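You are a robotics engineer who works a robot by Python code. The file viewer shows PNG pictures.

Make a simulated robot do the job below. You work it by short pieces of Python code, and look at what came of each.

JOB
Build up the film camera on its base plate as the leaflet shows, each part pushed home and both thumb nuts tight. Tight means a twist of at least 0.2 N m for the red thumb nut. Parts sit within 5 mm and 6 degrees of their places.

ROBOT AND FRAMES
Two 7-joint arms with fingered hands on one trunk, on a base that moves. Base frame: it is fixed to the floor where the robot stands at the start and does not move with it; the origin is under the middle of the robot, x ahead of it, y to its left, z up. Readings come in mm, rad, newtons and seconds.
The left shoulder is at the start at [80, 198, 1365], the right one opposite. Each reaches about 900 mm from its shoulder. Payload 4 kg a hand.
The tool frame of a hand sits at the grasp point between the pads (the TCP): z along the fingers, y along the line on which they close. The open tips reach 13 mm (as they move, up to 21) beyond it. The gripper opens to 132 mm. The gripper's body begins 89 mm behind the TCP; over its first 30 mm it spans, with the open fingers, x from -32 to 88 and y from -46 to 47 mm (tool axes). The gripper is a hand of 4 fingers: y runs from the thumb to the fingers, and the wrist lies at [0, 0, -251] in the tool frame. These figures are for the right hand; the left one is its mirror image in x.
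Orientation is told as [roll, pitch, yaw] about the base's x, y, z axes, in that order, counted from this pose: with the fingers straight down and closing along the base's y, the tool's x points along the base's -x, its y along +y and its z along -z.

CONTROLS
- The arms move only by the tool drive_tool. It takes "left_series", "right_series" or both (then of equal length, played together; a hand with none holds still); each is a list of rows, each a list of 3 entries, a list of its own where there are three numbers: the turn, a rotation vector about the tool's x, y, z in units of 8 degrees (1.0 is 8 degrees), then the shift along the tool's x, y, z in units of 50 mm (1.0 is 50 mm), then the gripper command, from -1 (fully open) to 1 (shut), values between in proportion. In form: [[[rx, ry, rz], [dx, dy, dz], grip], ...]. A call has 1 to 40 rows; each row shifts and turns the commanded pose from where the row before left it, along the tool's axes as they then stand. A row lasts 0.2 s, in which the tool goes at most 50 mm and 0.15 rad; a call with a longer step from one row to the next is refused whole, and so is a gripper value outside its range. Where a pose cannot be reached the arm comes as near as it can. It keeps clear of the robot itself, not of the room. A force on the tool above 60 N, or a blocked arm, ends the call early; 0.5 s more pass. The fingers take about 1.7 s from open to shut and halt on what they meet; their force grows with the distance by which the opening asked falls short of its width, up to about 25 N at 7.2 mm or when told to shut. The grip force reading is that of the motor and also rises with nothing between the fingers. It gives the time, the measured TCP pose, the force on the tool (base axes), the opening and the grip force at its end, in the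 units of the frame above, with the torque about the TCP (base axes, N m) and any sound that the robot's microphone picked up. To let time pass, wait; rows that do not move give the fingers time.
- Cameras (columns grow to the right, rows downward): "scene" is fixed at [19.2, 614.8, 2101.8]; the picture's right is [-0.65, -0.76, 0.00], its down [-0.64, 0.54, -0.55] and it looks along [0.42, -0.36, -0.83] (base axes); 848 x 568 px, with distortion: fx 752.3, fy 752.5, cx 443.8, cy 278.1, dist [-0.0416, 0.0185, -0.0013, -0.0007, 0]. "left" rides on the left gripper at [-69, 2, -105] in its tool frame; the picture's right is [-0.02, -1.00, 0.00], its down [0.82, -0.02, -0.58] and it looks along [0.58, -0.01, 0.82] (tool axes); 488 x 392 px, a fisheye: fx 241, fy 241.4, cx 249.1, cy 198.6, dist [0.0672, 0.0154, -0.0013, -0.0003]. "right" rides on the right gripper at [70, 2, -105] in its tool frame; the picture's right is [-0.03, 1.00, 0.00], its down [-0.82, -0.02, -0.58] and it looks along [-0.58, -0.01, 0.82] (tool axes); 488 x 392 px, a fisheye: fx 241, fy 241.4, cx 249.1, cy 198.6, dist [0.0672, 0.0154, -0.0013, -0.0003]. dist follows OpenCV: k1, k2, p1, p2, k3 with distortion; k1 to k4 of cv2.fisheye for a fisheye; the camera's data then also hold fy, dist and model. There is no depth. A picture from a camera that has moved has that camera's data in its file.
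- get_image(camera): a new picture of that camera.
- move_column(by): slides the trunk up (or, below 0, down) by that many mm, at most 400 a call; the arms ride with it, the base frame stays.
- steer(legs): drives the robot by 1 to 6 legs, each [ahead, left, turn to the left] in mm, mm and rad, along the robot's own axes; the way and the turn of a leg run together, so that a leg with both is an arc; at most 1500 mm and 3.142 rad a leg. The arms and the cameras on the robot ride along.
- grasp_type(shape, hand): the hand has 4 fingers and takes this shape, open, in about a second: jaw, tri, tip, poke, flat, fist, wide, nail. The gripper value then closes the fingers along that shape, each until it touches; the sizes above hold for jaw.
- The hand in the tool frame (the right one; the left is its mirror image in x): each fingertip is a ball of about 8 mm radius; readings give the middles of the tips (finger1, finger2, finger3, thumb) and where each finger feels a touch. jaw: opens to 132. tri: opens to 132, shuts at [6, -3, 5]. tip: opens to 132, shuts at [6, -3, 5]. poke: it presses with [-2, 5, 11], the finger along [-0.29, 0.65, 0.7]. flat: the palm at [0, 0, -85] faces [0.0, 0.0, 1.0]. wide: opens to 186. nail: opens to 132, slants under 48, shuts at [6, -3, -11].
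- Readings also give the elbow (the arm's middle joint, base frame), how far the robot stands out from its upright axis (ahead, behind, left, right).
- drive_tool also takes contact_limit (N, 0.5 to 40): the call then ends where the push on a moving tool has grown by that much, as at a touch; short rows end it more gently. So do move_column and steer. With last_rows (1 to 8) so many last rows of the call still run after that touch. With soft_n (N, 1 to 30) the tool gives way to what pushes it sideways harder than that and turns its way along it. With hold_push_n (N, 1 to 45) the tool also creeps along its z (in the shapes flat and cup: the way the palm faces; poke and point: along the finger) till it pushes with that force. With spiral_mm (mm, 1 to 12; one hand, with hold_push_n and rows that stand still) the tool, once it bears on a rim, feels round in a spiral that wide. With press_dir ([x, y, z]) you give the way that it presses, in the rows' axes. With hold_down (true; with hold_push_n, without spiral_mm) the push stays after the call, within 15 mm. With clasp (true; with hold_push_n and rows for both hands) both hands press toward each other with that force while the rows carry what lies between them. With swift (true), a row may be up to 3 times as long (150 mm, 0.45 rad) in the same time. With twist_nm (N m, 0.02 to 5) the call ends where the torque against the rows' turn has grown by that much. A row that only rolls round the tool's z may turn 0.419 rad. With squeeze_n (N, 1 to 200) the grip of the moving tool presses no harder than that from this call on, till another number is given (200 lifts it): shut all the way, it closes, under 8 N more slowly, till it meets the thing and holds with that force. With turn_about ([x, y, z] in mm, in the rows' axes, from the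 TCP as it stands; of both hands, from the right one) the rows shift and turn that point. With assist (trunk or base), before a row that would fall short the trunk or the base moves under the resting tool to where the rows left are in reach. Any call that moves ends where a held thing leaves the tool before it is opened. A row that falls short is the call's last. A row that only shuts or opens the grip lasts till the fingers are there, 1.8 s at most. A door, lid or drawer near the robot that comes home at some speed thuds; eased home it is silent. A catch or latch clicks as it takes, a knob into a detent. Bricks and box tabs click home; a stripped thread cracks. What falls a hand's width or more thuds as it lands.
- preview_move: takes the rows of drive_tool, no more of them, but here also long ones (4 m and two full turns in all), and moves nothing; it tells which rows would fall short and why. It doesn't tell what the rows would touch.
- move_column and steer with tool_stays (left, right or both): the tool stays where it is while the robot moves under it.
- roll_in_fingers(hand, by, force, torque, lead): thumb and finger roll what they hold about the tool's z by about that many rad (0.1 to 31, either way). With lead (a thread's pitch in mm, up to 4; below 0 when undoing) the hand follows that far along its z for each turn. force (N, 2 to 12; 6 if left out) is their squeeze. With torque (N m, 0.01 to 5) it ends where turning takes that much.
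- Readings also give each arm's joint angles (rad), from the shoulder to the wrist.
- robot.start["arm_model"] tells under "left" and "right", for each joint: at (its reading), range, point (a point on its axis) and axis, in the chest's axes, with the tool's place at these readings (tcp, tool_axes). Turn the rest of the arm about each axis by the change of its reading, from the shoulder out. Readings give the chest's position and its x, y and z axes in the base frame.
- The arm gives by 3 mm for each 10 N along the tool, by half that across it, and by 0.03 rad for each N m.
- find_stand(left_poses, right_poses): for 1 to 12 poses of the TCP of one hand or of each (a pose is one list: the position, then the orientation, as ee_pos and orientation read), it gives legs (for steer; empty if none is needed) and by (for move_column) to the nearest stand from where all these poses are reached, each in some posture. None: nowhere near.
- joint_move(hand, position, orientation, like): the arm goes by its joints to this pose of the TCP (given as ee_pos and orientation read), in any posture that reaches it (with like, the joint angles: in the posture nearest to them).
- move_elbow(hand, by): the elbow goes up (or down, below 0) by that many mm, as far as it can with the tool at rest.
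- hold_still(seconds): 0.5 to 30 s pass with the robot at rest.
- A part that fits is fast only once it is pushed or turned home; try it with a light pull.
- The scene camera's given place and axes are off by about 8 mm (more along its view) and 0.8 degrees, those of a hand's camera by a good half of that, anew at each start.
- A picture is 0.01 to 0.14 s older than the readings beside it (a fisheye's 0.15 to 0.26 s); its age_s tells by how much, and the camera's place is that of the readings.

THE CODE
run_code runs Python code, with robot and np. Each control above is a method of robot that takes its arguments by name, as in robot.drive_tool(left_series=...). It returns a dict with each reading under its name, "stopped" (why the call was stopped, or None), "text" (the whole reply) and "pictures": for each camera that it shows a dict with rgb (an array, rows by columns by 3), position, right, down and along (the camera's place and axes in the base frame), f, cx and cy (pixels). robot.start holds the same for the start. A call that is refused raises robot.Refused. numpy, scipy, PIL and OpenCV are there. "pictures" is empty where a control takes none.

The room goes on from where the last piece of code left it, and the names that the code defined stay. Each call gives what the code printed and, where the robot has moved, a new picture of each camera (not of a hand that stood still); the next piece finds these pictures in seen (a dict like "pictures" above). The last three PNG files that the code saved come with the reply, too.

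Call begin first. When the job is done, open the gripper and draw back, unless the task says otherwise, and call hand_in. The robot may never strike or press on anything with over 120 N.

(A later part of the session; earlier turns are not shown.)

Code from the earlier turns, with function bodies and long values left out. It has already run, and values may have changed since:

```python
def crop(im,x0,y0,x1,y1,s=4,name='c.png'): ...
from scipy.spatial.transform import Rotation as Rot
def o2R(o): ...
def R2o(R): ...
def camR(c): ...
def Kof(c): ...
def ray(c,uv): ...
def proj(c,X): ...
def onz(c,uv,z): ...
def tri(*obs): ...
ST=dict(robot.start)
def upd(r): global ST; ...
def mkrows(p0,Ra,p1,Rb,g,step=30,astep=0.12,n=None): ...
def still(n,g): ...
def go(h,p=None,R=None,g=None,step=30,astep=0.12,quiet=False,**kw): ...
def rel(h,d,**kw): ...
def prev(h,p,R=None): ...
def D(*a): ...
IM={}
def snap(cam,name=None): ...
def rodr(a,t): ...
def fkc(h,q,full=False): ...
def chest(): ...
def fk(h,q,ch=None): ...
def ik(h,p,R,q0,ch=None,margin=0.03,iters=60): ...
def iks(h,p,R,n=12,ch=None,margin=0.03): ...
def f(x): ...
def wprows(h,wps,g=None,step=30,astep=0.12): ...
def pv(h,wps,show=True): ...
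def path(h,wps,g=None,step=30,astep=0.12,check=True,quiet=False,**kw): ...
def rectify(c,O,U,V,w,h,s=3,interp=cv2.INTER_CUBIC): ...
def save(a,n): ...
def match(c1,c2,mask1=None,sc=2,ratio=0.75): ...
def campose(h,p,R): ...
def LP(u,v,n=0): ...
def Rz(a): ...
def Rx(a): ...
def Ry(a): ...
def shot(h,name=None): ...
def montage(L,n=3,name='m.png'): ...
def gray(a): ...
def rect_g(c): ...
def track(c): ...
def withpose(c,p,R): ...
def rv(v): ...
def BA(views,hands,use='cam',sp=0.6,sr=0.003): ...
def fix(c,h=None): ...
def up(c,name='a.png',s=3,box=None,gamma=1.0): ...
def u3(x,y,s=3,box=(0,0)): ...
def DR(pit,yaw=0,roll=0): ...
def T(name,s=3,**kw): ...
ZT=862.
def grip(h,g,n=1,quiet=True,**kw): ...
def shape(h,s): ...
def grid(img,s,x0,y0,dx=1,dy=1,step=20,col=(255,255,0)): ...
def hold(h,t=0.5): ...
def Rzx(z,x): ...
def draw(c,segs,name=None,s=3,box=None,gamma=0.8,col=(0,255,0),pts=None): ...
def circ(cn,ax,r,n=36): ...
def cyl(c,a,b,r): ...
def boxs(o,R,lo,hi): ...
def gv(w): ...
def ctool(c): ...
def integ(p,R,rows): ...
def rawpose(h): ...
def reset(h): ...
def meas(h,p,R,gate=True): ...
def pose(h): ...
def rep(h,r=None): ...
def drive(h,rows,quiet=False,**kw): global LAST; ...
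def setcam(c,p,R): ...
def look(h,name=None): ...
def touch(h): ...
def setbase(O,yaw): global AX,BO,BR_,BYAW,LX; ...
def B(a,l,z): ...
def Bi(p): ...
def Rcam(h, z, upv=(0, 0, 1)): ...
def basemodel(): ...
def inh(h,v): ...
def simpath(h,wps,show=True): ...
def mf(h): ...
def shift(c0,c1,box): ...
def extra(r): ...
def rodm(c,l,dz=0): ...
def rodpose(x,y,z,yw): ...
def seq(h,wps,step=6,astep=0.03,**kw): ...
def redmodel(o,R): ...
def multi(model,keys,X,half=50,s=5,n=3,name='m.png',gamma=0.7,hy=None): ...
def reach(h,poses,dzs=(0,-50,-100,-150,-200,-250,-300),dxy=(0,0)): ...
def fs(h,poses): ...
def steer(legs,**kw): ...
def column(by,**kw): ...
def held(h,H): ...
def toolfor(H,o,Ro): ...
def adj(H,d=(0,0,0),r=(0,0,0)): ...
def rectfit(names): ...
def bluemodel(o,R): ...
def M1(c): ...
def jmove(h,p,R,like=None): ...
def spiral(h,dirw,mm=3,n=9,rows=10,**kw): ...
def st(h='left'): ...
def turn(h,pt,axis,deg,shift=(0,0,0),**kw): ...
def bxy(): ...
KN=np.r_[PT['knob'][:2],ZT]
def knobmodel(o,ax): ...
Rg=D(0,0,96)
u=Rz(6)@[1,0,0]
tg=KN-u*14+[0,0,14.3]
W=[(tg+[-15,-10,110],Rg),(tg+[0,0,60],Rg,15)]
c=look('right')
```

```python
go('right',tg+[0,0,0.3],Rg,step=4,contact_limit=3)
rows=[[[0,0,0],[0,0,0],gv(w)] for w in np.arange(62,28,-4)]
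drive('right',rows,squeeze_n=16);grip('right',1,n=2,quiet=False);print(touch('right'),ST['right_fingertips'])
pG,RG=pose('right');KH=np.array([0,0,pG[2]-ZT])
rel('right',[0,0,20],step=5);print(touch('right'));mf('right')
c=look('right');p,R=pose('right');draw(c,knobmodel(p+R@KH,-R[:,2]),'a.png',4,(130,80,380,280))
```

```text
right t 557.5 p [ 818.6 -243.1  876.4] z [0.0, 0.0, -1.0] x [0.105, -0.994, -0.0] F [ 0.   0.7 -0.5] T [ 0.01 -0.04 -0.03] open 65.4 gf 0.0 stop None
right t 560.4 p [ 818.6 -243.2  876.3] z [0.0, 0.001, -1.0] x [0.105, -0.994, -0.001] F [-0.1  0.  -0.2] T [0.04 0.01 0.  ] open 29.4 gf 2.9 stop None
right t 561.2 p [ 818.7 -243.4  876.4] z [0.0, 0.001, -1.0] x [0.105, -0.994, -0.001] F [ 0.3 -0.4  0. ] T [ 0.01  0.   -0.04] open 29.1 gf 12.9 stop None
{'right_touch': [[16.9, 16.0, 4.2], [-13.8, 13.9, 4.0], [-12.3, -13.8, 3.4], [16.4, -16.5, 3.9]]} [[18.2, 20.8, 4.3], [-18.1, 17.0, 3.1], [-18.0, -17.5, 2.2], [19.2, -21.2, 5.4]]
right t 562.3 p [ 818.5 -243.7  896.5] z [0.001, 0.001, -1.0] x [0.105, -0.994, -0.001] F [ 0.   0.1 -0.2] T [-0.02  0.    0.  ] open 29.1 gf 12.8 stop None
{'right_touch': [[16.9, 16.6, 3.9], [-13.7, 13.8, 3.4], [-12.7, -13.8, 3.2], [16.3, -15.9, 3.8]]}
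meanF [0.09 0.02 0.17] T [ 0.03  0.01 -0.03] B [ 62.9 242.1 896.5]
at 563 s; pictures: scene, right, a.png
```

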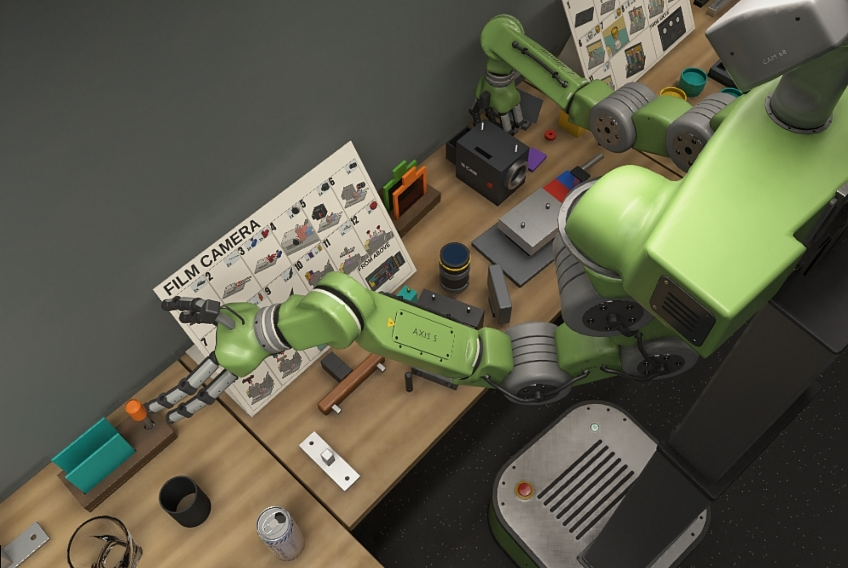

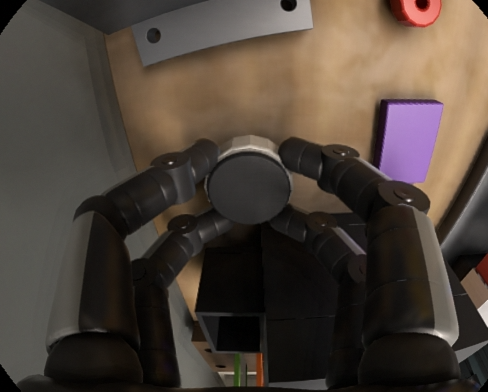

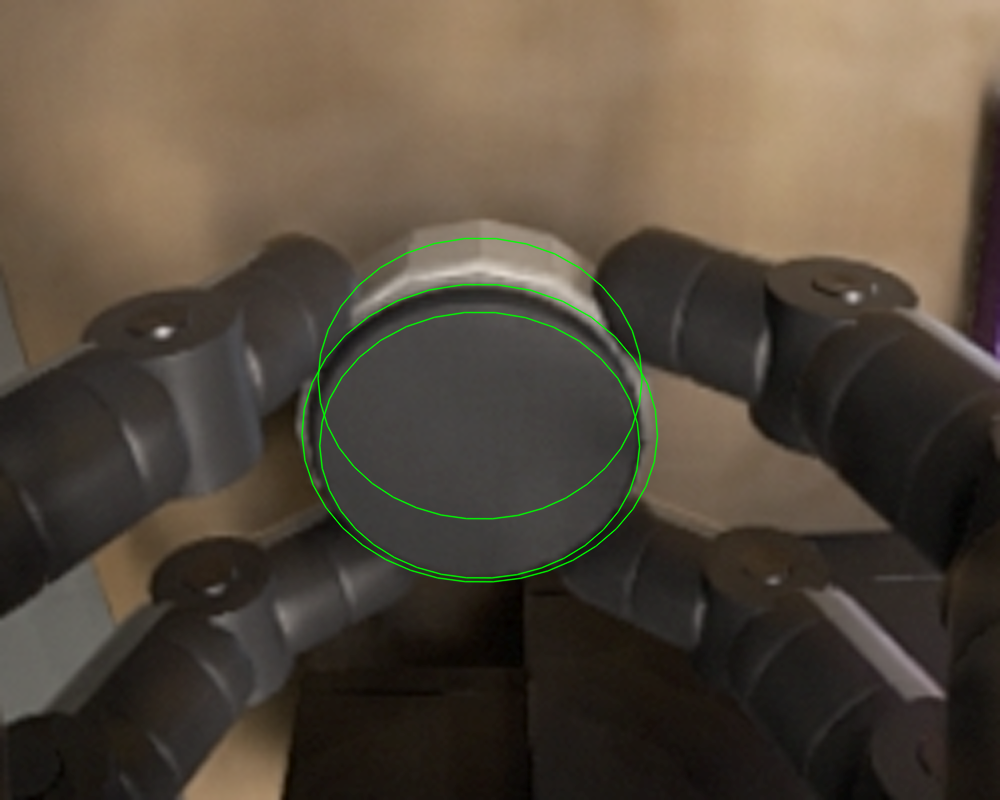

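```python
KH=np.array([1.8,-0.3,14.4])
rel('right',[-5,-8,100],step=12,contact_limit=4)
path('right',[((700,-290,1040),D(0,0,60))])
steer([[-230,0,0]])
PIN=B(20,-79,952.9);Rk=Rcam('right',LX)
reach('right',[(PIN-LX*15,Rk),(PIN-LX*70,Rk)],(0,-50,-100,-150))
W=[((430,-280,1040),D(0,0,-20)),((440,-250,1020),Rcam('right',[0.6,0,-0.8])@Rz(90)),((430,-230,990),Rcam('right',[0.95,0,-0.3])),(PIN-LX*60,Rk)]
simpath('right',W);pv('right',W)
```

```text
right t 567.9 p [ 813.4 -251.6  996.3] z [0.001, 0.002, -1.0] x [0.105, -0.994, -0.002] F [-0.4 -0.3 -0.5] T [-0.02  0.   -0.01] open 28.8 gf 11.2 stop None
right t 570.3 p [ 699.8 -290.  1040.1] z [-0.001, -0.001, -1.0] x [-0.5, -0.866, 0.001] F [-0.1 -0.5  0.1] T [-0.01 -0.01 -0.01] open 28.7 gf 11.2 stop None
base [-64.1, -41.7, -0.008] chest [-67.6, -44.5, 1396.0] stop None
left t 572.7 p [ 353.4  584.9 1211.2] z [0.552, 0.732, -0.399] x [-0.237, -0.321, -0.917] F [ 0.2 -0.8 -0.7] T [0.   0.02 0.02] open 130.6 gf 0.0 stop None
right t 572.7 p [ 465.4 -288.3 1041.5] z [-0.001, -0.002, -1.0] x [-0.5, -0.866, 0.002] F [ 0.1  0.2 -0.1] T [ 0.   -0.03  0.  ] open 28.7 gf 11.4 stop None
1396 [3, 3]
1346 [3, 4]
1296 [4, 3]
1246 [4, 3]
q [ 0.08 -0.3   1.59  0.62  0.96 -2.46 -0.36] err 0.0 0.00 j3 [ -39. -239. 1236.] j4 [ 131. -254. 1224.] wrist [ 430. -280. 1291.]
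q [ 0.02 -0.62  0.96  1.71  0.53 -1.68 -2.65] err 0.0 0.00 j3 [ -88. -240. 1259.] j4 [   2. -243. 1113.] wrist [ 289. -250. 1221.]
q [ 0.07 -0.28 -0.42  2.3  -2.83  0.39 -2.07] err 12.6 0.06 j3 [ -37. -239. 1235.] j4 [-119. -233. 1084.] wrist [ 187. -256. 1056.]
q [-0.18 -0.21 -0.42  1.91 -2.55 -0.38 -1.95] err 0.0 0.00 j3 [ -24. -249. 1232.] j4 [ -92. -261. 1075.] wrist [ 185. -212.  953.]
preview 39 ['right hand would fall short: row 28, 29, 30, 31, 32, 33, 34, 35, 36 (row 28: joint 7 at its end (1 is at the shoulder); short by 3.0 mm and 0.105 rad; another posture of the arm reaches the last pose; with assist the robot looks for a place from which the rows are in reach)']
at 573 s; pictures: scene, right, left
```

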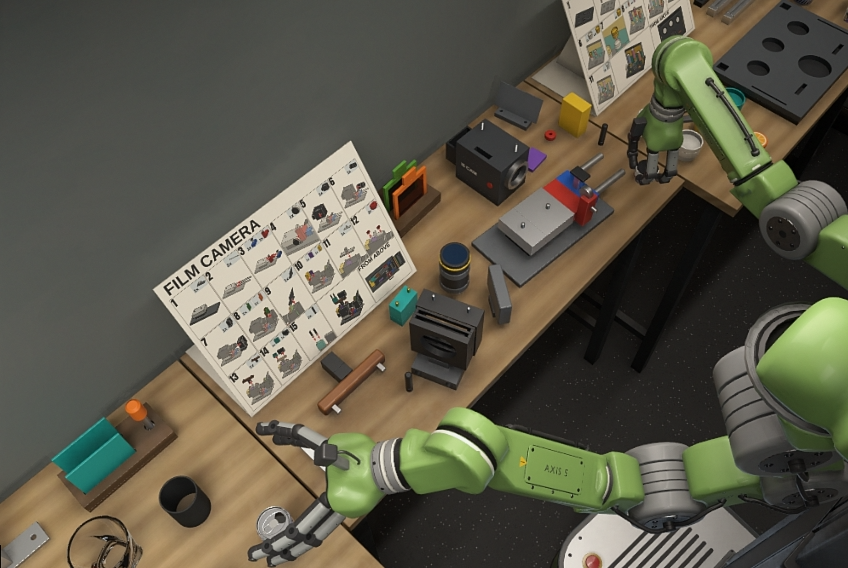

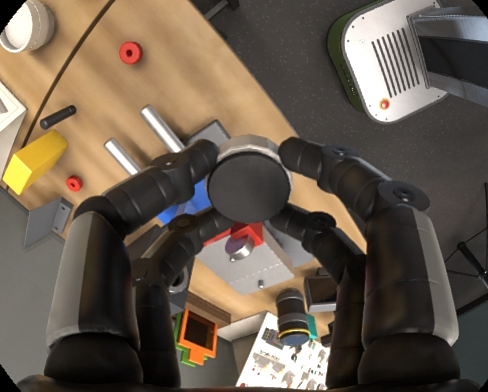

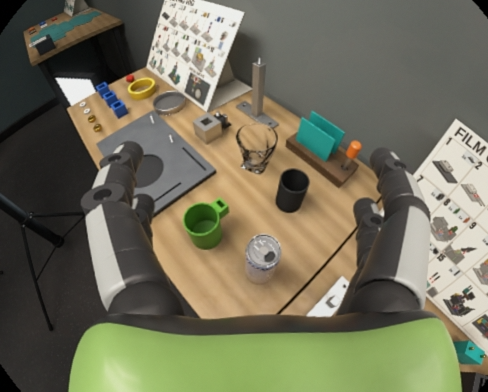

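```python
def simpath(h,wps,show=True,dch=(0,0,0),start=None):
    c,C=chest();ch=(c+np.array(dch,float),C)
    p0,Ra=pose(h);p0=p0+np.array(dch,float);q=np.array(ST[h+'_joint angles']);mx=0
    for w in wps:
        p=p0 if w[0] is None else np.array(w[0],float);R=Ra if w[1] is None else w[1]
        v=Rot.from_matrix(Ra.T@R).as_rotvec();n=int(max(2,np.linalg.norm(p-p0)/30,np.linalg.norm(v)/0.12));m6=9;em=0
        for t in np.linspace(0,1,n+1)[1:]:
            q,e,a=ik(h,p0+(p-p0)*t,Ra@rv(v*t),q,ch);m6=min(m6,abs(q[5]));em=max(em,e+300*a)
        pts=fk(h,q,ch)[2]
        if show: print('q',q,'err %.1f min6 %.2f'%(em,m6),'j3rel',np.round(pts[2]-ch[0]),'j4',np.round(pts[3]),'wrist',np.round(pts[5]))
        p0,Ra=p,R
W=[((450,-330,1040),D(0,0,-60)),((450,-300,1040),D(0,0,-160)),((450,-250,1010),Rcam('right',[0.6,0,-0.8])),((440,-230,990),Rcam('right',[0.95,0,-0.3])),(PIN-LX*60,Rk),(PIN,Rk)]
for d in((0,-150,0),(0,-150,-60),(0,150,-60)):
    print(d);simpath('right',W,dch=d)
```

```text
(0, -150, 0)
q [-0.15 -0.18  1.63  0.39  0.86 -2.32  0.47] err 0.0 min6 2.32 j3rel [  47. -203. -165.] j4 [ 149. -373. 1246.] wrist [ 450. -330. 1291.]
q [-0.21 -0.15  1.63  0.34  0.84 -2.3   2.27] err 0.0 min6 2.30 j3rel [  53. -204. -166.] j4 [ 152. -363. 1251.] wrist [ 450. -300. 1291.]
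q [-0.47 -0.77  1.46  1.13  0.14 -1.48  2.47] err 0.0 min6 1.48 j3rel [ -27. -250. -121.] j4 [  26. -385. 1169.] wrist [ 299. -250. 1211.]
q [-0.71 -0.55  0.52  1.66 -0.82 -0.92  2.97] err 0.0 min6 0.91 j3rel [  11. -255. -143.] j4 [ -33. -429. 1084.] wrist [ 200. -230. 1066.]
q [-0.67 -0.13 -0.28  2.04 -1.06 -0.7   2.97] err 108.8 min6 0.70 j3rel [  60. -212. -166.] j4 [ -35. -428. 1062.] wrist [ 206. -238. 1042.]
q [-0.58 -0.01 -0.28  1.89 -1.11 -0.6   2.97] err 99.8 min6 0.60 j3rel [  77. -199. -168.] j4 [  -2. -400. 1057.] wrist [ 256. -234. 1031.]
(0, -150, -60)
q [-0.15 -0.1   1.63  0.47  1.12 -2.66  0.73] err 0.0 min6 2.52 j3rel [  60. -201. -167.] j4 [ 160. -371. 1198.] wrist [ 450. -330. 1291.]
q [-0.21 -0.08  1.63  0.43  1.08 -2.62  2.51] err 0.0 min6 2.62 j3rel [  65. -201. -167.] j4 [ 162. -361. 1202.] wrist [ 450. -300. 1291.]
q [-0.47 -0.63  1.33  1.36  0.29 -1.79  2.53] err 0.0 min6 1.79 j3rel [ -11. -242. -136.] j4 [  44. -376. 1096.] wrist [ 299. -250. 1211.]
q [-0.71 -0.73  0.85  1.63 -0.71 -0.99  2.86] err 0.0 min6 0.99 j3rel [  -7. -271. -125.] j4 [ -33. -429. 1048.] wrist [ 200. -230. 1066.]
q [-0.72 -0.31  0.07  1.96 -1.04 -0.8   2.97] err 72.6 min6 0.80 j3rel [  39. -232. -160.] j4 [ -32. -430. 1005.] wrist [ 199. -228. 1014.]
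q [-0.62 -0.18  0.07  1.8  -1.09 -0.68  2.97] err 62.3 min6 0.68 j3rel [  52. -216. -165.] j4 [  -1. -401. 1000.] wrist [ 251. -225. 1001.]
(0, 150, -60)
q [ 0.49  0.22  1.45  0.23  0.95 -2.45 -0.07] err 0.0 min6 2.45 j3rel [ 110. -216. -164.] j4 [ 186. -188. 1225.] wrist [ 450. -330. 1291.]
q [ 0.43  0.16  1.62  0.06  0.87 -2.35  1.66] err 0.0 min6 2.34 j3rel [ 102. -210. -165.] j4 [ 176. -171. 1242.] wrist [ 450. -300. 1291.]
q [ 0.49 -0.73  1.54  1.17  0.81 -1.69  1.62] err 0.0 min6 1.69 j3rel [ -21. -145. -125.] j4 [  41. -110. 1122.] wrist [ 299. -250. 1211.]
q [ 0.62 -0.89  1.02  1.55  1.19 -0.86  0.76] err 0.0 min6 0.86 j3rel [ -29. -122. -106.] j4 [ -49.  -50. 1069.] wrist [ 200. -230. 1066.]
q [ 0.59 -0.64  0.52  1.55  1.95 -0.73 -0.05] err 0.0 min6 0.73 j3rel [  -6. -142. -134.] j4 [ -60.  -45. 1031.] wrist [ 185. -212.  953.]
q [ 0.46 -0.49  0.52  1.42  1.92 -0.57 -0.08] err 0.0 min6 0.57 j3rel [   7. -163. -148.] j4 [ -22.  -77. 1021.] wrist [ 245. -211.  953.]
at 573 s; pictures: none, as the robot has not moved
```

```python
import inspect
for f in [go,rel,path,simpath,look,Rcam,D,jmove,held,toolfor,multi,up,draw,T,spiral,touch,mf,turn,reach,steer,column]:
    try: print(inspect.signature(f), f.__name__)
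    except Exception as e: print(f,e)
print(pose('right')); print(pose('left'))
print({k:v for k,v in ST.items() if k not in('text','pictures')})
```

```text
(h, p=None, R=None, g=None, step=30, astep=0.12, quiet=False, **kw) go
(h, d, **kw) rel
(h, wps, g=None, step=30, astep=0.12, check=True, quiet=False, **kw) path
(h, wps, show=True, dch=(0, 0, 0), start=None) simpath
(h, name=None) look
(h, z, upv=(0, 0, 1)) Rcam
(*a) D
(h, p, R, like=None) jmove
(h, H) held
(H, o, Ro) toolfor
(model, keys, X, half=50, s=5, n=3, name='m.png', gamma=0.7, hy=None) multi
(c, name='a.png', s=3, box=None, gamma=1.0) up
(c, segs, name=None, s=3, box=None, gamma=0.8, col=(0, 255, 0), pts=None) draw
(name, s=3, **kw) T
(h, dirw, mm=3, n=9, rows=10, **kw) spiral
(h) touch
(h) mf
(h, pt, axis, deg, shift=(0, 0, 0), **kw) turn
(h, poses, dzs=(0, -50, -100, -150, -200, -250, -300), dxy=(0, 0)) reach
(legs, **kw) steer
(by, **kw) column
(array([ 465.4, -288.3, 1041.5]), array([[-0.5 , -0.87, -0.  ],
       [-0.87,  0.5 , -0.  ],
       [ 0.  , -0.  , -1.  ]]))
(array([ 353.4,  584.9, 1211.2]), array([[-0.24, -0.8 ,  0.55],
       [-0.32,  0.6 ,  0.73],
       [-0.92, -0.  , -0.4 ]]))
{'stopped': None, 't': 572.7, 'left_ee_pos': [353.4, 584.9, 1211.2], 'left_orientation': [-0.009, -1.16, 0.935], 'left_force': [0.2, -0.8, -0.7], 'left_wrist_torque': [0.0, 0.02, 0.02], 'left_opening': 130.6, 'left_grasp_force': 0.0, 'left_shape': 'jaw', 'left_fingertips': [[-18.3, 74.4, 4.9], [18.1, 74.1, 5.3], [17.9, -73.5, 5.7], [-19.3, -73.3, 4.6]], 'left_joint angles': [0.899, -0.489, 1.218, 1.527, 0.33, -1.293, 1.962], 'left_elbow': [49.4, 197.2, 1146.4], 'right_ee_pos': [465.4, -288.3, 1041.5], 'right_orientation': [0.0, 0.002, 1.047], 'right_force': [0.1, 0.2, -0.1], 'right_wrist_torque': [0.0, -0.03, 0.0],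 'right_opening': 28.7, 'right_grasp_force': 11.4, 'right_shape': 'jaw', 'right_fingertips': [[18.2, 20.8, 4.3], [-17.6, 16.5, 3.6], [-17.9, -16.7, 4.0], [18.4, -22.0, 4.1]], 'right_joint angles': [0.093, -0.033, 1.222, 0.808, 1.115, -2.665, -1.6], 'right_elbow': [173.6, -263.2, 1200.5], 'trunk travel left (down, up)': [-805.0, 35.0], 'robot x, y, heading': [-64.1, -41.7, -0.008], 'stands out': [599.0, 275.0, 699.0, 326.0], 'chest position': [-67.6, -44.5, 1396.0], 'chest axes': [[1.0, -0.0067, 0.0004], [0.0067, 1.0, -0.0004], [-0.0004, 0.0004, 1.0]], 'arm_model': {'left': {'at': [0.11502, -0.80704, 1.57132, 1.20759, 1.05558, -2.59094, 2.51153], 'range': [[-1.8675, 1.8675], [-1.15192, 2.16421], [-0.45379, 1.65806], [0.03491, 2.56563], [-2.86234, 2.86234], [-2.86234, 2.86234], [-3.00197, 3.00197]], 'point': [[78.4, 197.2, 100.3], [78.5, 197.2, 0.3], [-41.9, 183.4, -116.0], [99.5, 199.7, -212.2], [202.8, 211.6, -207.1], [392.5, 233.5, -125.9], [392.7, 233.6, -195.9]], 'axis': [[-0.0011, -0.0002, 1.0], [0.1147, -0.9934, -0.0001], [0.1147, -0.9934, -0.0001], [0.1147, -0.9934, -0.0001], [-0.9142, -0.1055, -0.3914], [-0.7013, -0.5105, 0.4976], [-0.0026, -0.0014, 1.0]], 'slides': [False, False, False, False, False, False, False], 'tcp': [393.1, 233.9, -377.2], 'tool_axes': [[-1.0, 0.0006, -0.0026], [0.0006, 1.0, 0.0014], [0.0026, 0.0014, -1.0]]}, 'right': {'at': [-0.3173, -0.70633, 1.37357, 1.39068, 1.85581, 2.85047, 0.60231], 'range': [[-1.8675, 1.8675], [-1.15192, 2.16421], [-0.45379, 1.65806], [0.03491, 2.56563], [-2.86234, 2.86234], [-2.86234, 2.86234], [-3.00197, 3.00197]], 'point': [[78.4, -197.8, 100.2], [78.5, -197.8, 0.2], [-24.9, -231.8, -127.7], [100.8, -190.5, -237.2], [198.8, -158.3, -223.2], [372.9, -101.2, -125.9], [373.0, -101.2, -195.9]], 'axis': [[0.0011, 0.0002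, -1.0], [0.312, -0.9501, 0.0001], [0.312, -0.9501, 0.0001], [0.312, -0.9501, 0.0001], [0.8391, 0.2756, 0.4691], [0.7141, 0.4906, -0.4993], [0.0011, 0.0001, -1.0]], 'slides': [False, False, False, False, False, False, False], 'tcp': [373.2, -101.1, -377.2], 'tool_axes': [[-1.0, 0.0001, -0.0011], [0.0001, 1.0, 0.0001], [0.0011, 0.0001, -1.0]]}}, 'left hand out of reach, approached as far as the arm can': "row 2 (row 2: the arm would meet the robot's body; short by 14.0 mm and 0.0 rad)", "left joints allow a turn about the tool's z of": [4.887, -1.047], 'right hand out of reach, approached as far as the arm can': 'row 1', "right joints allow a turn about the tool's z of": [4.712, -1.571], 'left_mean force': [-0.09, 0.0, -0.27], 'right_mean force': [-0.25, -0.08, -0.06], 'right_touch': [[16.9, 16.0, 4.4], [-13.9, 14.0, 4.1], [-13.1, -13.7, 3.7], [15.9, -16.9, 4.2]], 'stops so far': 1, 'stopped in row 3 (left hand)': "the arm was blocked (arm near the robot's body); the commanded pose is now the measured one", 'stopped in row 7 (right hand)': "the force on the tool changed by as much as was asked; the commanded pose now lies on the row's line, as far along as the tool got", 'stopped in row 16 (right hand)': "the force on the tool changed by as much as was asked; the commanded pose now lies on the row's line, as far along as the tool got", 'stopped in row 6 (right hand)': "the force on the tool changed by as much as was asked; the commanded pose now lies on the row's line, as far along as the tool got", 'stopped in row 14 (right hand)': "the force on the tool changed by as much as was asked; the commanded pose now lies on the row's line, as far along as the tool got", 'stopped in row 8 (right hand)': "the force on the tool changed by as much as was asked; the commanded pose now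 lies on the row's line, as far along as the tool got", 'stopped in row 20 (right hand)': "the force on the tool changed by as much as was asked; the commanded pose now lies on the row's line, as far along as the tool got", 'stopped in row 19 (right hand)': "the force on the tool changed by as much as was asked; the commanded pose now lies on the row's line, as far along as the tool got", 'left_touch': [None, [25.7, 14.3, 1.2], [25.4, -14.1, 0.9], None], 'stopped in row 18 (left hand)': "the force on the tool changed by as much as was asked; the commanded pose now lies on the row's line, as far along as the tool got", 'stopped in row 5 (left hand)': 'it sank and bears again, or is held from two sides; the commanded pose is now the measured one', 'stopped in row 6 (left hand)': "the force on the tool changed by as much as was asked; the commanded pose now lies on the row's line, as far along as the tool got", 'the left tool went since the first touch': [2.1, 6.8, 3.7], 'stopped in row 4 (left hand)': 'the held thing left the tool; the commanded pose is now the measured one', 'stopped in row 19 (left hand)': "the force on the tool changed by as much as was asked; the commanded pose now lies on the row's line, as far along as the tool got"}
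at 573 s; pictures: none, as the robot has not moved
```

```python
c=look('scene','S4'); up(c,'a.png',2)
print(list(IM.keys()))
```

```text
['L1', 'L2', 'R1_0', 'R1_1', 'R1_2', 'R2_0', 'R2_1', 'R2_2', 'SL0', 'SL1', 'SL2', 'SR0', 'SR1', 'SR2', 'S0', 'Rp', 'Rq', 'H1', 'H2', 'RD1', 'RD2', 'rodh', 'rodh2', 'V1', 'V1r', 'rod1in', 'rod1inL', 'rods', 'RE1', 'V2', 'BL1', 'S3', 'K1', 'S4']
at 573 s; pictures: a.png
```

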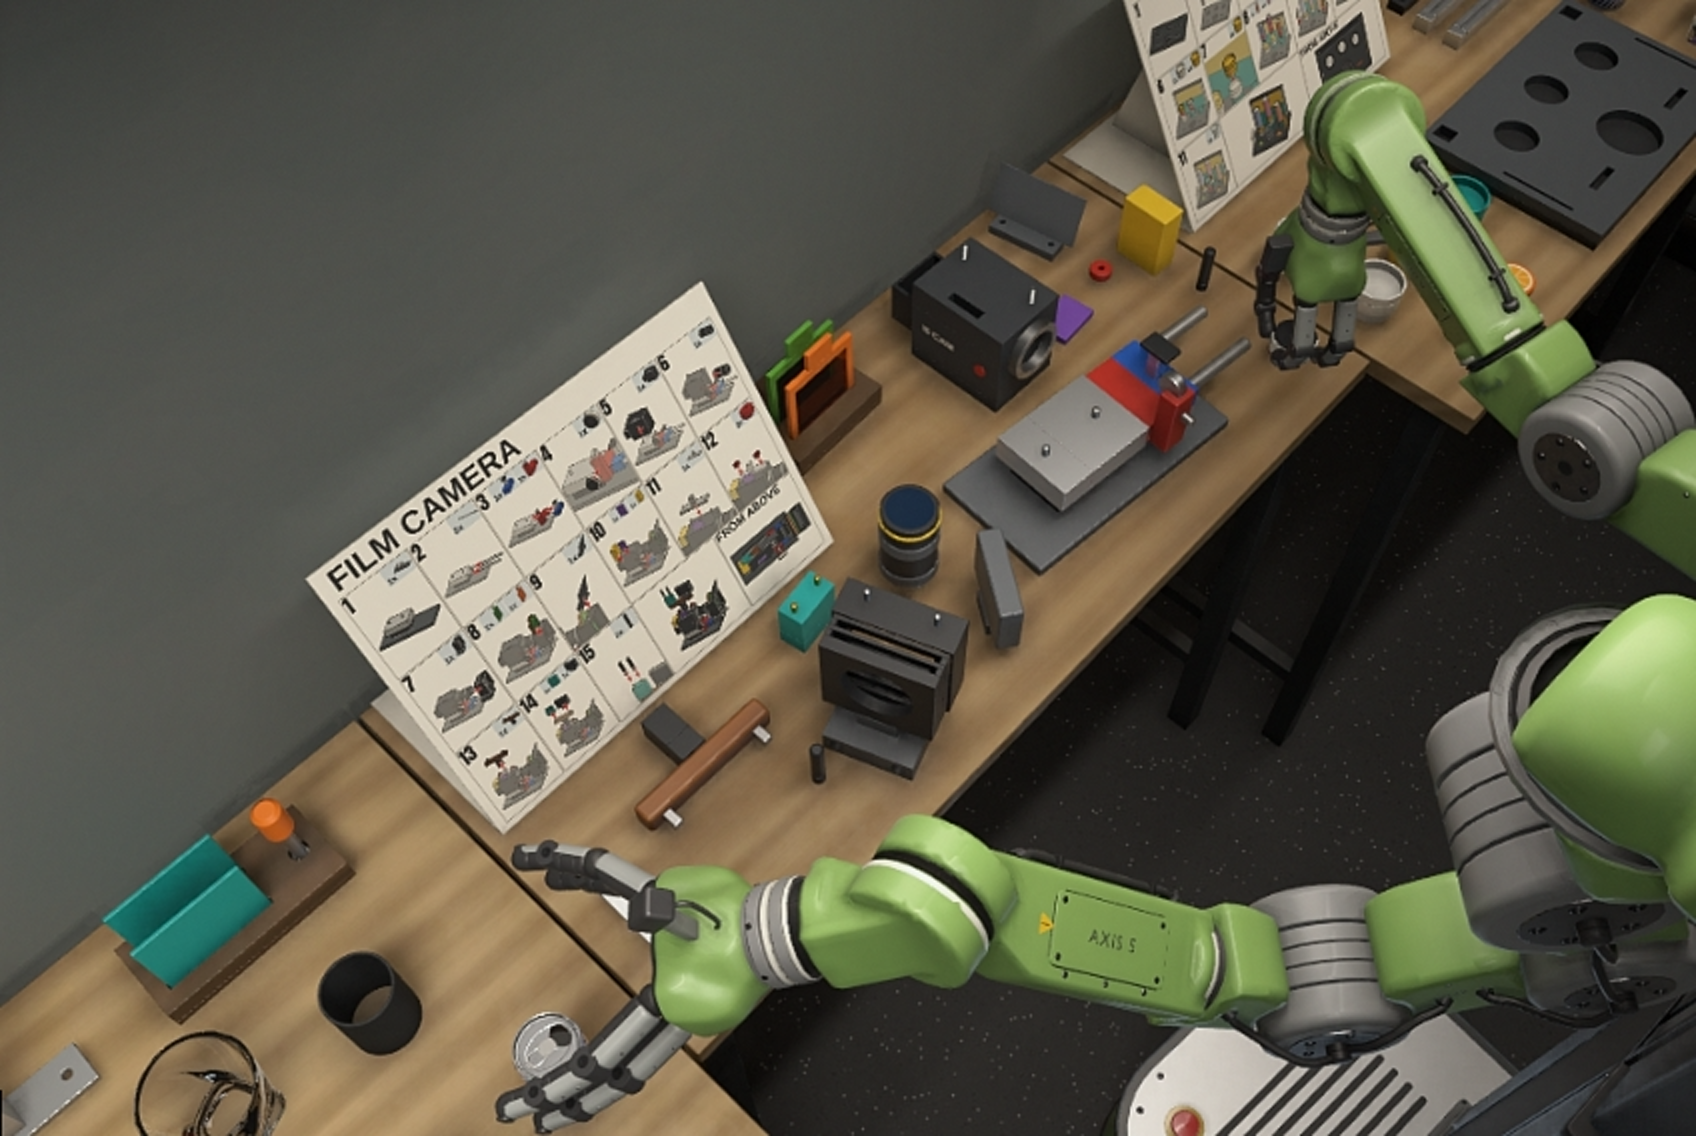

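```python
PIN=B(20,-79,952.9);print(PIN,LX,AX)
def Rroll(h,z,deg): return Rcam(h,z)@Rz(deg)
for dch in [(0,-150,0),(-100,-150,0),(-100,-100,-50)]:
  for roll in (-90,-45):
    print(dch,roll)
    W=[((450,-330,1040),D(0,0,-60)),((450,-310,1040),D(0,0,-180-roll)),((450,-250,1010),Rroll('right',[0.6,0,-0.8],roll)),((440,-230,990),Rroll('right',[0.95,0,-0.3],roll)),(PIN-LX*60,Rroll('right',LX,roll)),(PIN,Rroll('right',LX,roll))]
    simpath('right',W,dch=dch)
```

```text
[ 496.68 -206.74  952.9 ] [1.   0.02 0.  ] [ 0.02 -1.    0.  ]
(0, -150, 0) -90
q [-0.15 -0.18  1.63  0.39  0.86 -2.32  0.47] err 0.0 min6 2.32 j3rel [  47. -203. -165.] j4 [ 149. -373. 1246.] wrist [ 450. -330. 1291.]
q [-0.19 -0.16  1.63  0.36  0.85 -2.31  1.03] err 0.0 min6 2.31 j3rel [  51. -203. -165.] j4 [ 151. -366. 1249.] wrist [ 450. -310. 1291.]
q [-0.47 -0.74  1.41  1.17  0.15 -1.5   0.9 ] err 0.0 min6 1.50 j3rel [ -24. -249. -124.] j4 [  27. -384. 1163.] wrist [ 299. -250. 1211.]
q [-0.71 -0.75  0.91  1.38 -0.93 -0.87  1.51] err 0.0 min6 0.87 j3rel [ -10. -273. -123.] j4 [ -30. -427. 1113.] wrist [ 200. -230. 1066.]
q [-0.81 -0.44  0.47  1.23 -1.6  -0.96  2.24] err 0.0 min6 0.86 j3rel [  28. -249. -152.] j4 [ -10. -414. 1078.] wrist [ 185. -212.  953.]
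q [-0.66 -0.28  0.44  1.12 -1.73 -0.81  2.25] err 0.0 min6 0.81 j3rel [  40. -227. -161.] j4 [  22. -384. 1075.] wrist [ 245. -211.  953.]
(0, -150, 0) -45
q [-0.15 -0.18  1.63  0.39  0.86 -2.32  0.47] err 0.0 min6 2.32 j3rel [  47. -203. -165.] j4 [ 149. -373. 1246.] wrist [ 450. -330. 1291.]
q [-0.19 -0.16  1.63  0.36  0.85 -2.31  1.82] err 0.0 min6 2.31 j3rel [  51. -203. -165.] j4 [ 151. -366. 1249.] wrist [ 450. -310. 1291.]
q [-0.47 -0.74  1.41  1.17  0.15 -1.5   1.69] err 0.0 min6 1.50 j3rel [ -24. -249. -124.] j4 [  27. -384. 1163.] wrist [ 299. -250. 1211.]
q [-0.71 -0.75  0.91  1.38 -0.93 -0.87  2.3 ] err 0.0 min6 0.87 j3rel [ -10. -273. -123.] j4 [ -30. -427. 1113.] wrist [ 200. -230. 1066.]
q [-0.81 -0.33  0.23  1.4  -1.57 -0.95  2.97] err 0.0 min6 0.87 j3rel [  40. -237. -159.] j4 [ -13. -417. 1067.] wrist [ 185. -212.  953.]
q [-0.66 -0.18  0.21  1.29 -1.69 -0.79  2.97] err 0.0 min6 0.79 j3rel [  54. -217. -165.] j4 [  19. -386. 1064.] wrist [ 245. -211.  953.]
(-100, -150, 0) -90
q [-0.12  0.42  1.12  0.21  0.76 -2.18  0.35] err 0.0 min6 2.18 j3rel [ 145. -191. -153.] j4 [ 145. -365. 1273.] wrist [ 450. -330. 1291.]
q [-0.16  0.45  1.15  0.11  0.72 -2.11  0.88] err 0.0 min6 2.11 j3rel [ 149. -187. -151.] j4 [ 146. -357. 1286.] wrist [ 450. -310. 1291.]
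q [-0.36 -0.33  1.37  0.74  0.17 -1.39  0.77] err 0.0 min6 1.39 j3rel [  26. -217. -159.] j4 [  12. -355. 1184.] wrist [ 299. -250. 1211.]
q [-0.52 -0.48  0.93  1.08 -0.87 -0.66  1.3 ] err 0.0 min6 0.66 j3rel [  10. -236. -149.] j4 [ -65. -379. 1112.] wrist [ 200. -230. 1066.]
q [-0.59 -0.12  0.29  1.12 -1.79 -0.72  2.24] err 0.0 min6 0.62 j3rel [  61. -209. -167.] j4 [ -52. -368. 1070.] wrist [ 185. -212.  953.]
q [-0.5   0.1   0.21  0.95 -1.93 -0.65  2.35] err 0.0 min6 0.65 j3rel [  92. -190. -167.] j4 [  -0. -344. 1080.] wrist [ 245. -211.  953.]
(-100, -150, 0) -45
q [-0.12  0.42  1.12  0.21  0.76 -2.18  0.35] err 0.0 min6 2.18 j3rel [ 145. -191. -153.] j4 [ 145. -365. 1273.] wrist [ 450. -330. 1291.]
q [-0.16  0.45  1.17  0.06  0.71 -2.09  1.65] err 0.0 min6 2.09 j3rel [ 150. -187. -151.] j4 [ 146. -357. 1291.] wrist [ 450. -310. 1291.]
q [-0.36 -0.35  1.42  0.67  0.16 -1.36  1.55] err 0.0 min6 1.36 j3rel [  24. -218. -158.] j4 [  11. -356. 1191.] wrist [ 299. -250. 1211.]
q [-0.52 -0.5   0.98  1.04 -0.89 -0.65  2.11] err 0.0 min6 0.65 j3rel [   8. -237. -148.] j4 [ -64. -378. 1116.] wrist [ 200. -230. 1066.]
q [-0.59  0.02 -0.01  1.31 -1.75 -0.7   2.97] err 0.0 min6 0.62 j3rel [  80. -196. -168.] j4 [ -55. -370. 1061.] wrist [ 185. -212.  953.]
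q [-0.51  0.34 -0.33  1.32 -1.81 -0.61  2.97] err 10.7 min6 0.61 j3rel [ 126. -172. -158.] j4 [  -9. -349. 1070.] wrist [ 244. -211.  962.]
(-100, -100, -50) -90
q [-0.03  0.45  1.24  0.13  0.84 -2.29  0.34] err 0.0 min6 2.29 j3rel [ 151. -197. -151.] j4 [ 145. -337. 1251.] wrist [ 450. -330. 1291.]
q [-0.07  0.47  1.26  0.06  0.81 -2.25  0.87] err 0.0 min6 2.25 j3rel [ 153. -194. -150.] j4 [ 145. -329. 1259.] wrist [ 450. -310. 1291.]
q [-0.24 -0.41  1.51  0.79  0.29 -1.5   0.67] err 0.0 min6 1.50 j3rel [  12. -214. -154.] j4 [   6. -320. 1149.] wrist [ 299. -250. 1211.]
q [-0.38 -0.65  1.1   1.19 -0.59 -0.62  0.95] err 0.0 min6 0.62 j3rel [ -17. -235. -134.] j4 [ -86. -341. 1077.] wrist [ 200. -230. 1066.]
q [-0.45 -0.26  0.34  1.39 -1.66 -0.5   1.94] err 0.0 min6 0.49 j3rel [  38. -217. -162.] j4 [ -86. -341. 1019.] wrist [ 185. -212.  953.]
q [-0.38 -0.06  0.28  1.24 -1.75 -0.43  1.99] err 0.0 min6 0.43 j3rel [  68. -202. -167.] j4 [ -33. -321. 1023.] wrist [ 245. -211.  953.]
(-100, -100, -50) -45
q [-0.03  0.45  1.24  0.13  0.84 -2.29  0.34] err 0.0 min6 2.29 j3rel [ 151. -197. -151.] j4 [ 145. -337. 1251.] wrist [ 450. -330. 1291.]
q [-0.07  0.47  1.26  0.06  0.81 -2.25  1.66] err 0.0 min6 2.25 j3rel [ 153. -194. -150.] j4 [ 145. -328. 1259.] wrist [ 450. -310. 1291.]
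q [-0.24 -0.41  1.51  0.79  0.29 -1.5   1.46] err 0.0 min6 1.50 j3rel [  12. -214. -154.] j4 [   7. -320. 1149.] wrist [ 299. -250. 1211.]
q [-0.38 -0.65  1.1   1.19 -0.59 -0.62  1.74] err 0.0 min6 0.62 j3rel [ -17. -235. -134.] j4 [ -86. -341. 1077.] wrist [ 200. -230. 1066.]
q [-0.45 -0.26  0.34  1.39 -1.66 -0.5   2.73] err 0.0 min6 0.49 j3rel [  38. -217. -162.] j4 [ -86. -341. 1019.] wrist [ 185. -212.  953.]
q [-0.38 -0.06  0.28  1.24 -1.75 -0.43  2.78] err 0.0 min6 0.43 j3rel [  68. -202. -167.] j4 [ -33. -321. 1023.] wrist [ 245. -211.  953.]
at 573 s; pictures: none, as the robot has not moved
```

```python
steer([[-30,-150,0]])
print(bxy(),pose('right'),pose('left')[0])
Rk=Rroll('right',LX,-90)
W=[((445,-330,1040),D(0,0,-60)),((445,-310,1040),D(0,0,-90)),((445,-250,1010),Rroll('right',[0.6,0,-0.8],-90)),((430,-230,990),Rroll('right',[0.95,0,-0.3],-90)),(PIN-LX*75,Rk)]
simpath('right',W)
print(pv('right',W))
```

```text
base [-97.7, -198.0, -0.009] chest [-96.3, -196.2, 1396.0] stop None
left t 574.7 p [ 324.7  432.  1211.3] z [0.553, 0.731, -0.399] x [-0.241, -0.319, -0.917] F [ 0.4  0.4 -0.2] T [-0.03  0.    0.02] open 130.6 gf 0.1 stop None
right t 574.7 p [ 433.9 -442.3 1040.3] z [-0.001, -0.0, -1.0] x [-0.502, -0.865, 0.001] F [ 0.2  0.1 -0.7] T [0.01 0.01 0.05] open 28.7 gf 11.3 stop None
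[ -96.3 -196.2    0. ] (array([ 433.9, -442.3, 1040.3]), array([[-0.5 , -0.86, -0.  ],
       [-0.86,  0.5 , -0.  ],
       [ 0.  ,  0.  , -1.  ]])) [ 324.7  432.  1211.3]
q [-0.15 -0.04  1.53  0.33  0.84 -2.3   0.45] err 0.0 min6 2.30 j3rel [  71. -199. -168.] j4 [ 143. -372. 1251.] wrist [ 445. -330. 1291.]
q [-0.19 -0.01  1.58  0.21  0.79 -2.23  0.97] err 0.0 min6 2.23 j3rel [  75. -199. -168.] j4 [ 144. -365. 1263.] wrist [ 445. -310. 1291.]
q [-0.44 -0.7   1.52  0.97  0.14 -1.43  0.86] err 0.0 min6 1.43 j3rel [ -21. -243. -129.] j4 [  17. -378. 1179.] wrist [ 294. -250. 1211.]
q [-0.67 -0.75  1.01  1.25 -0.95 -0.81  1.5 ] err 0.0 min6 0.81 j3rel [ -13. -269. -123.] j4 [ -48. -416. 1120.] wrist [ 190. -230. 1066.]
q [-0.77 -0.43  0.52  1.17 -1.65 -0.92  2.25] err 0.0 min6 0.81 j3rel [  27. -246. -153.] j4 [ -32. -406. 1079.] wrist [ 170. -213.  953.]
preview 32 ['every row is in reach']
True
at 575 s; pictures: scene, right, left
```

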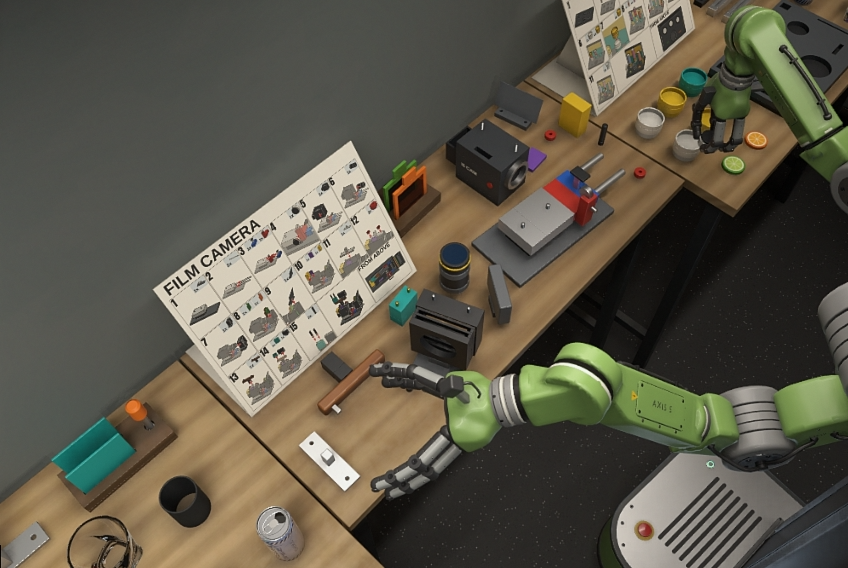

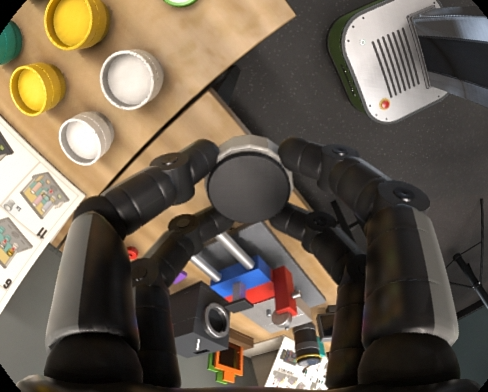

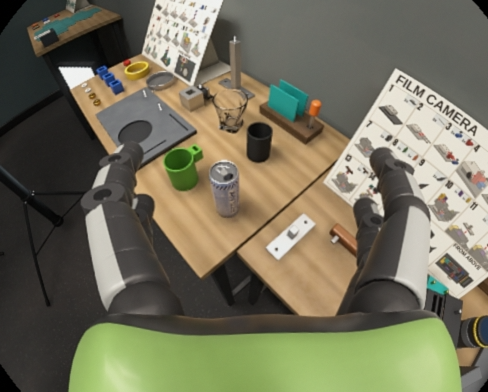

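```python
path('right',W,step=25,astep=0.1)
print(ST['right_joint angles'],ST['right_fingertips'])
c=look('right','K2')
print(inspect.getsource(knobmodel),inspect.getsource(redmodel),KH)
p,R=pose('right')
draw(c,knobmodel(p+R@np.array(KH),R[:,2])+redmodel(B(0,0,914.3),BR_) if False else [],'a.png',3,pts=[PIN,B(20,-66,952.9)])
```

```text
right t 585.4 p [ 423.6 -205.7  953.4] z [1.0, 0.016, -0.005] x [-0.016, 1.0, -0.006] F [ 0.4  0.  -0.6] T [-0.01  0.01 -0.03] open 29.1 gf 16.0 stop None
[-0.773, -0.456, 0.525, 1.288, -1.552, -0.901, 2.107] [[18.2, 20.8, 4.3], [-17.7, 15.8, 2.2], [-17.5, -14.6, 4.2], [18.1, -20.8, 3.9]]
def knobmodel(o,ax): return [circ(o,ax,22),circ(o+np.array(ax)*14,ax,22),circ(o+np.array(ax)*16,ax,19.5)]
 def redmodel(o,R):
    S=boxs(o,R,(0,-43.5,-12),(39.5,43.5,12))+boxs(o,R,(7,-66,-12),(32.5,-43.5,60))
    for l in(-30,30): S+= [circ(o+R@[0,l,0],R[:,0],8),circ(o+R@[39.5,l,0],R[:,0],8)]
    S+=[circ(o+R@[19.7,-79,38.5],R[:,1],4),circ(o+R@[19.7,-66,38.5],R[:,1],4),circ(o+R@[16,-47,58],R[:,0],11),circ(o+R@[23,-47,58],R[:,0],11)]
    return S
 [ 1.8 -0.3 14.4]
at 586 s; pictures: scene, right, left, a.png
```

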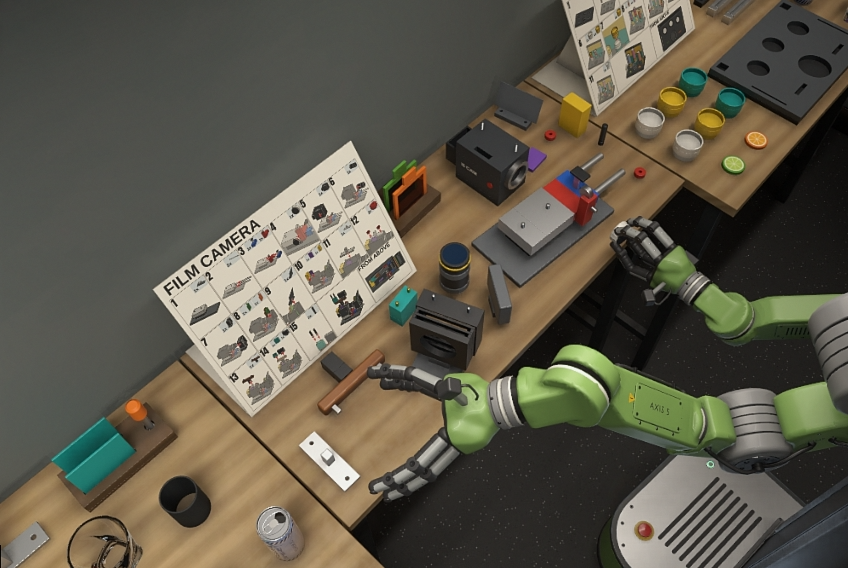

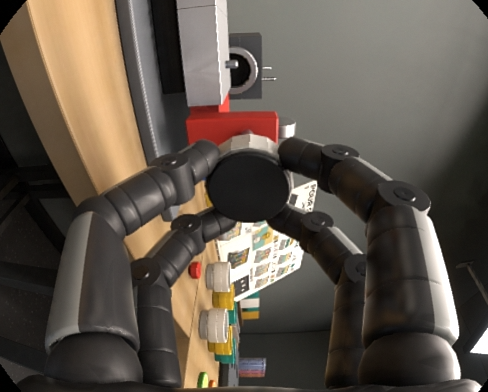

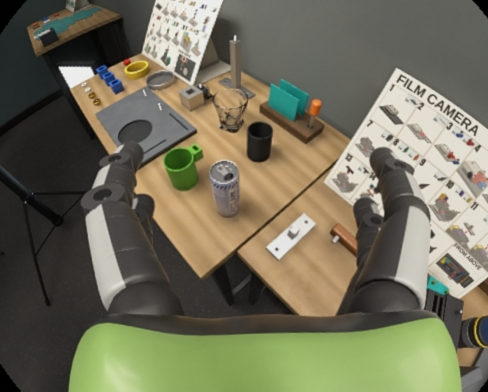

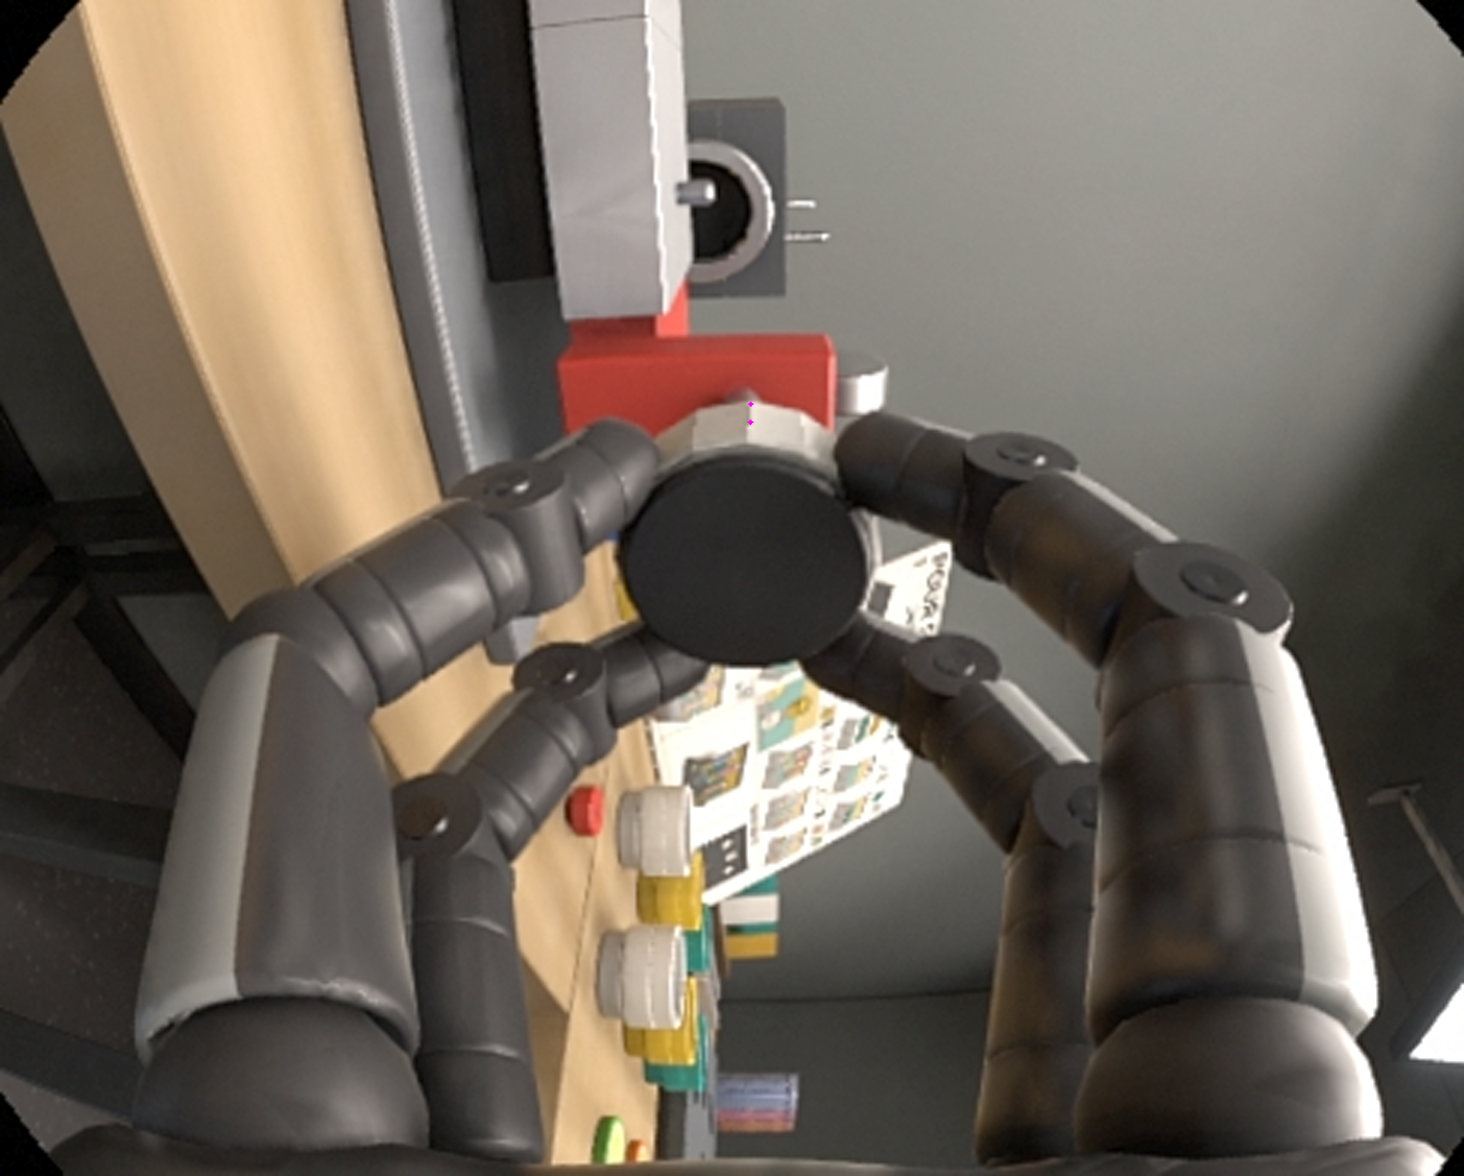

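```python
p,R=pose('right');KH=np.array(KH)
draw(c,knobmodel(p+R@KH,-R[:,2])+redmodel(B(0,0,914.3),BR_)+basemodel(),'a.png',6,(150,80,350,240))
print(ST['left_joint angles'])
WL=[((400,300,1200),Rcam('left',[0.55,0.3,-0.75],[1,0,0.3])),((450,50,1120),D(0,-10,0)),((500,-120,1060),D(0,0,0))]
print(pose('left')[1]);print(WL[0][1])
simpath('left',WL)
```

```text
[0.897, -0.552, 1.401, 1.415, 0.332, -1.306, 1.967]
[[-0.24 -0.8   0.55]
 [-0.32  0.6   0.73]
 [-0.92 -0.   -0.4 ]]
[[-0.82 -0.09  0.56]
 [ 0.1   0.95  0.31]
 [-0.56  0.31 -0.77]]
q [ 0.68 -0.34  1.63  1.08  0.81 -2.07  1.64] err 0.0 min6 1.40 j3rel [  36.  161. -158.] j4 [  72.   74. 1200.] wrist [ 259.  223. 1393.]
q [ 0.12 -0.11  1.62  0.63  1.09 -2.61  2.54] err 0.0 min6 2.17 j3rel [  62.  195. -167.] j4 [ 133.   19. 1231.] wrist [ 406.   50. 1368.]
q [-0.22  0.38  1.17  0.34  0.93 -2.43  2.74] err 0.0 min6 2.43 j3rel [ 141.  182. -156.] j4 [ 207.  -51. 1248.] wrist [ 500. -120. 1311.]
at 586 s; pictures: a.png
```

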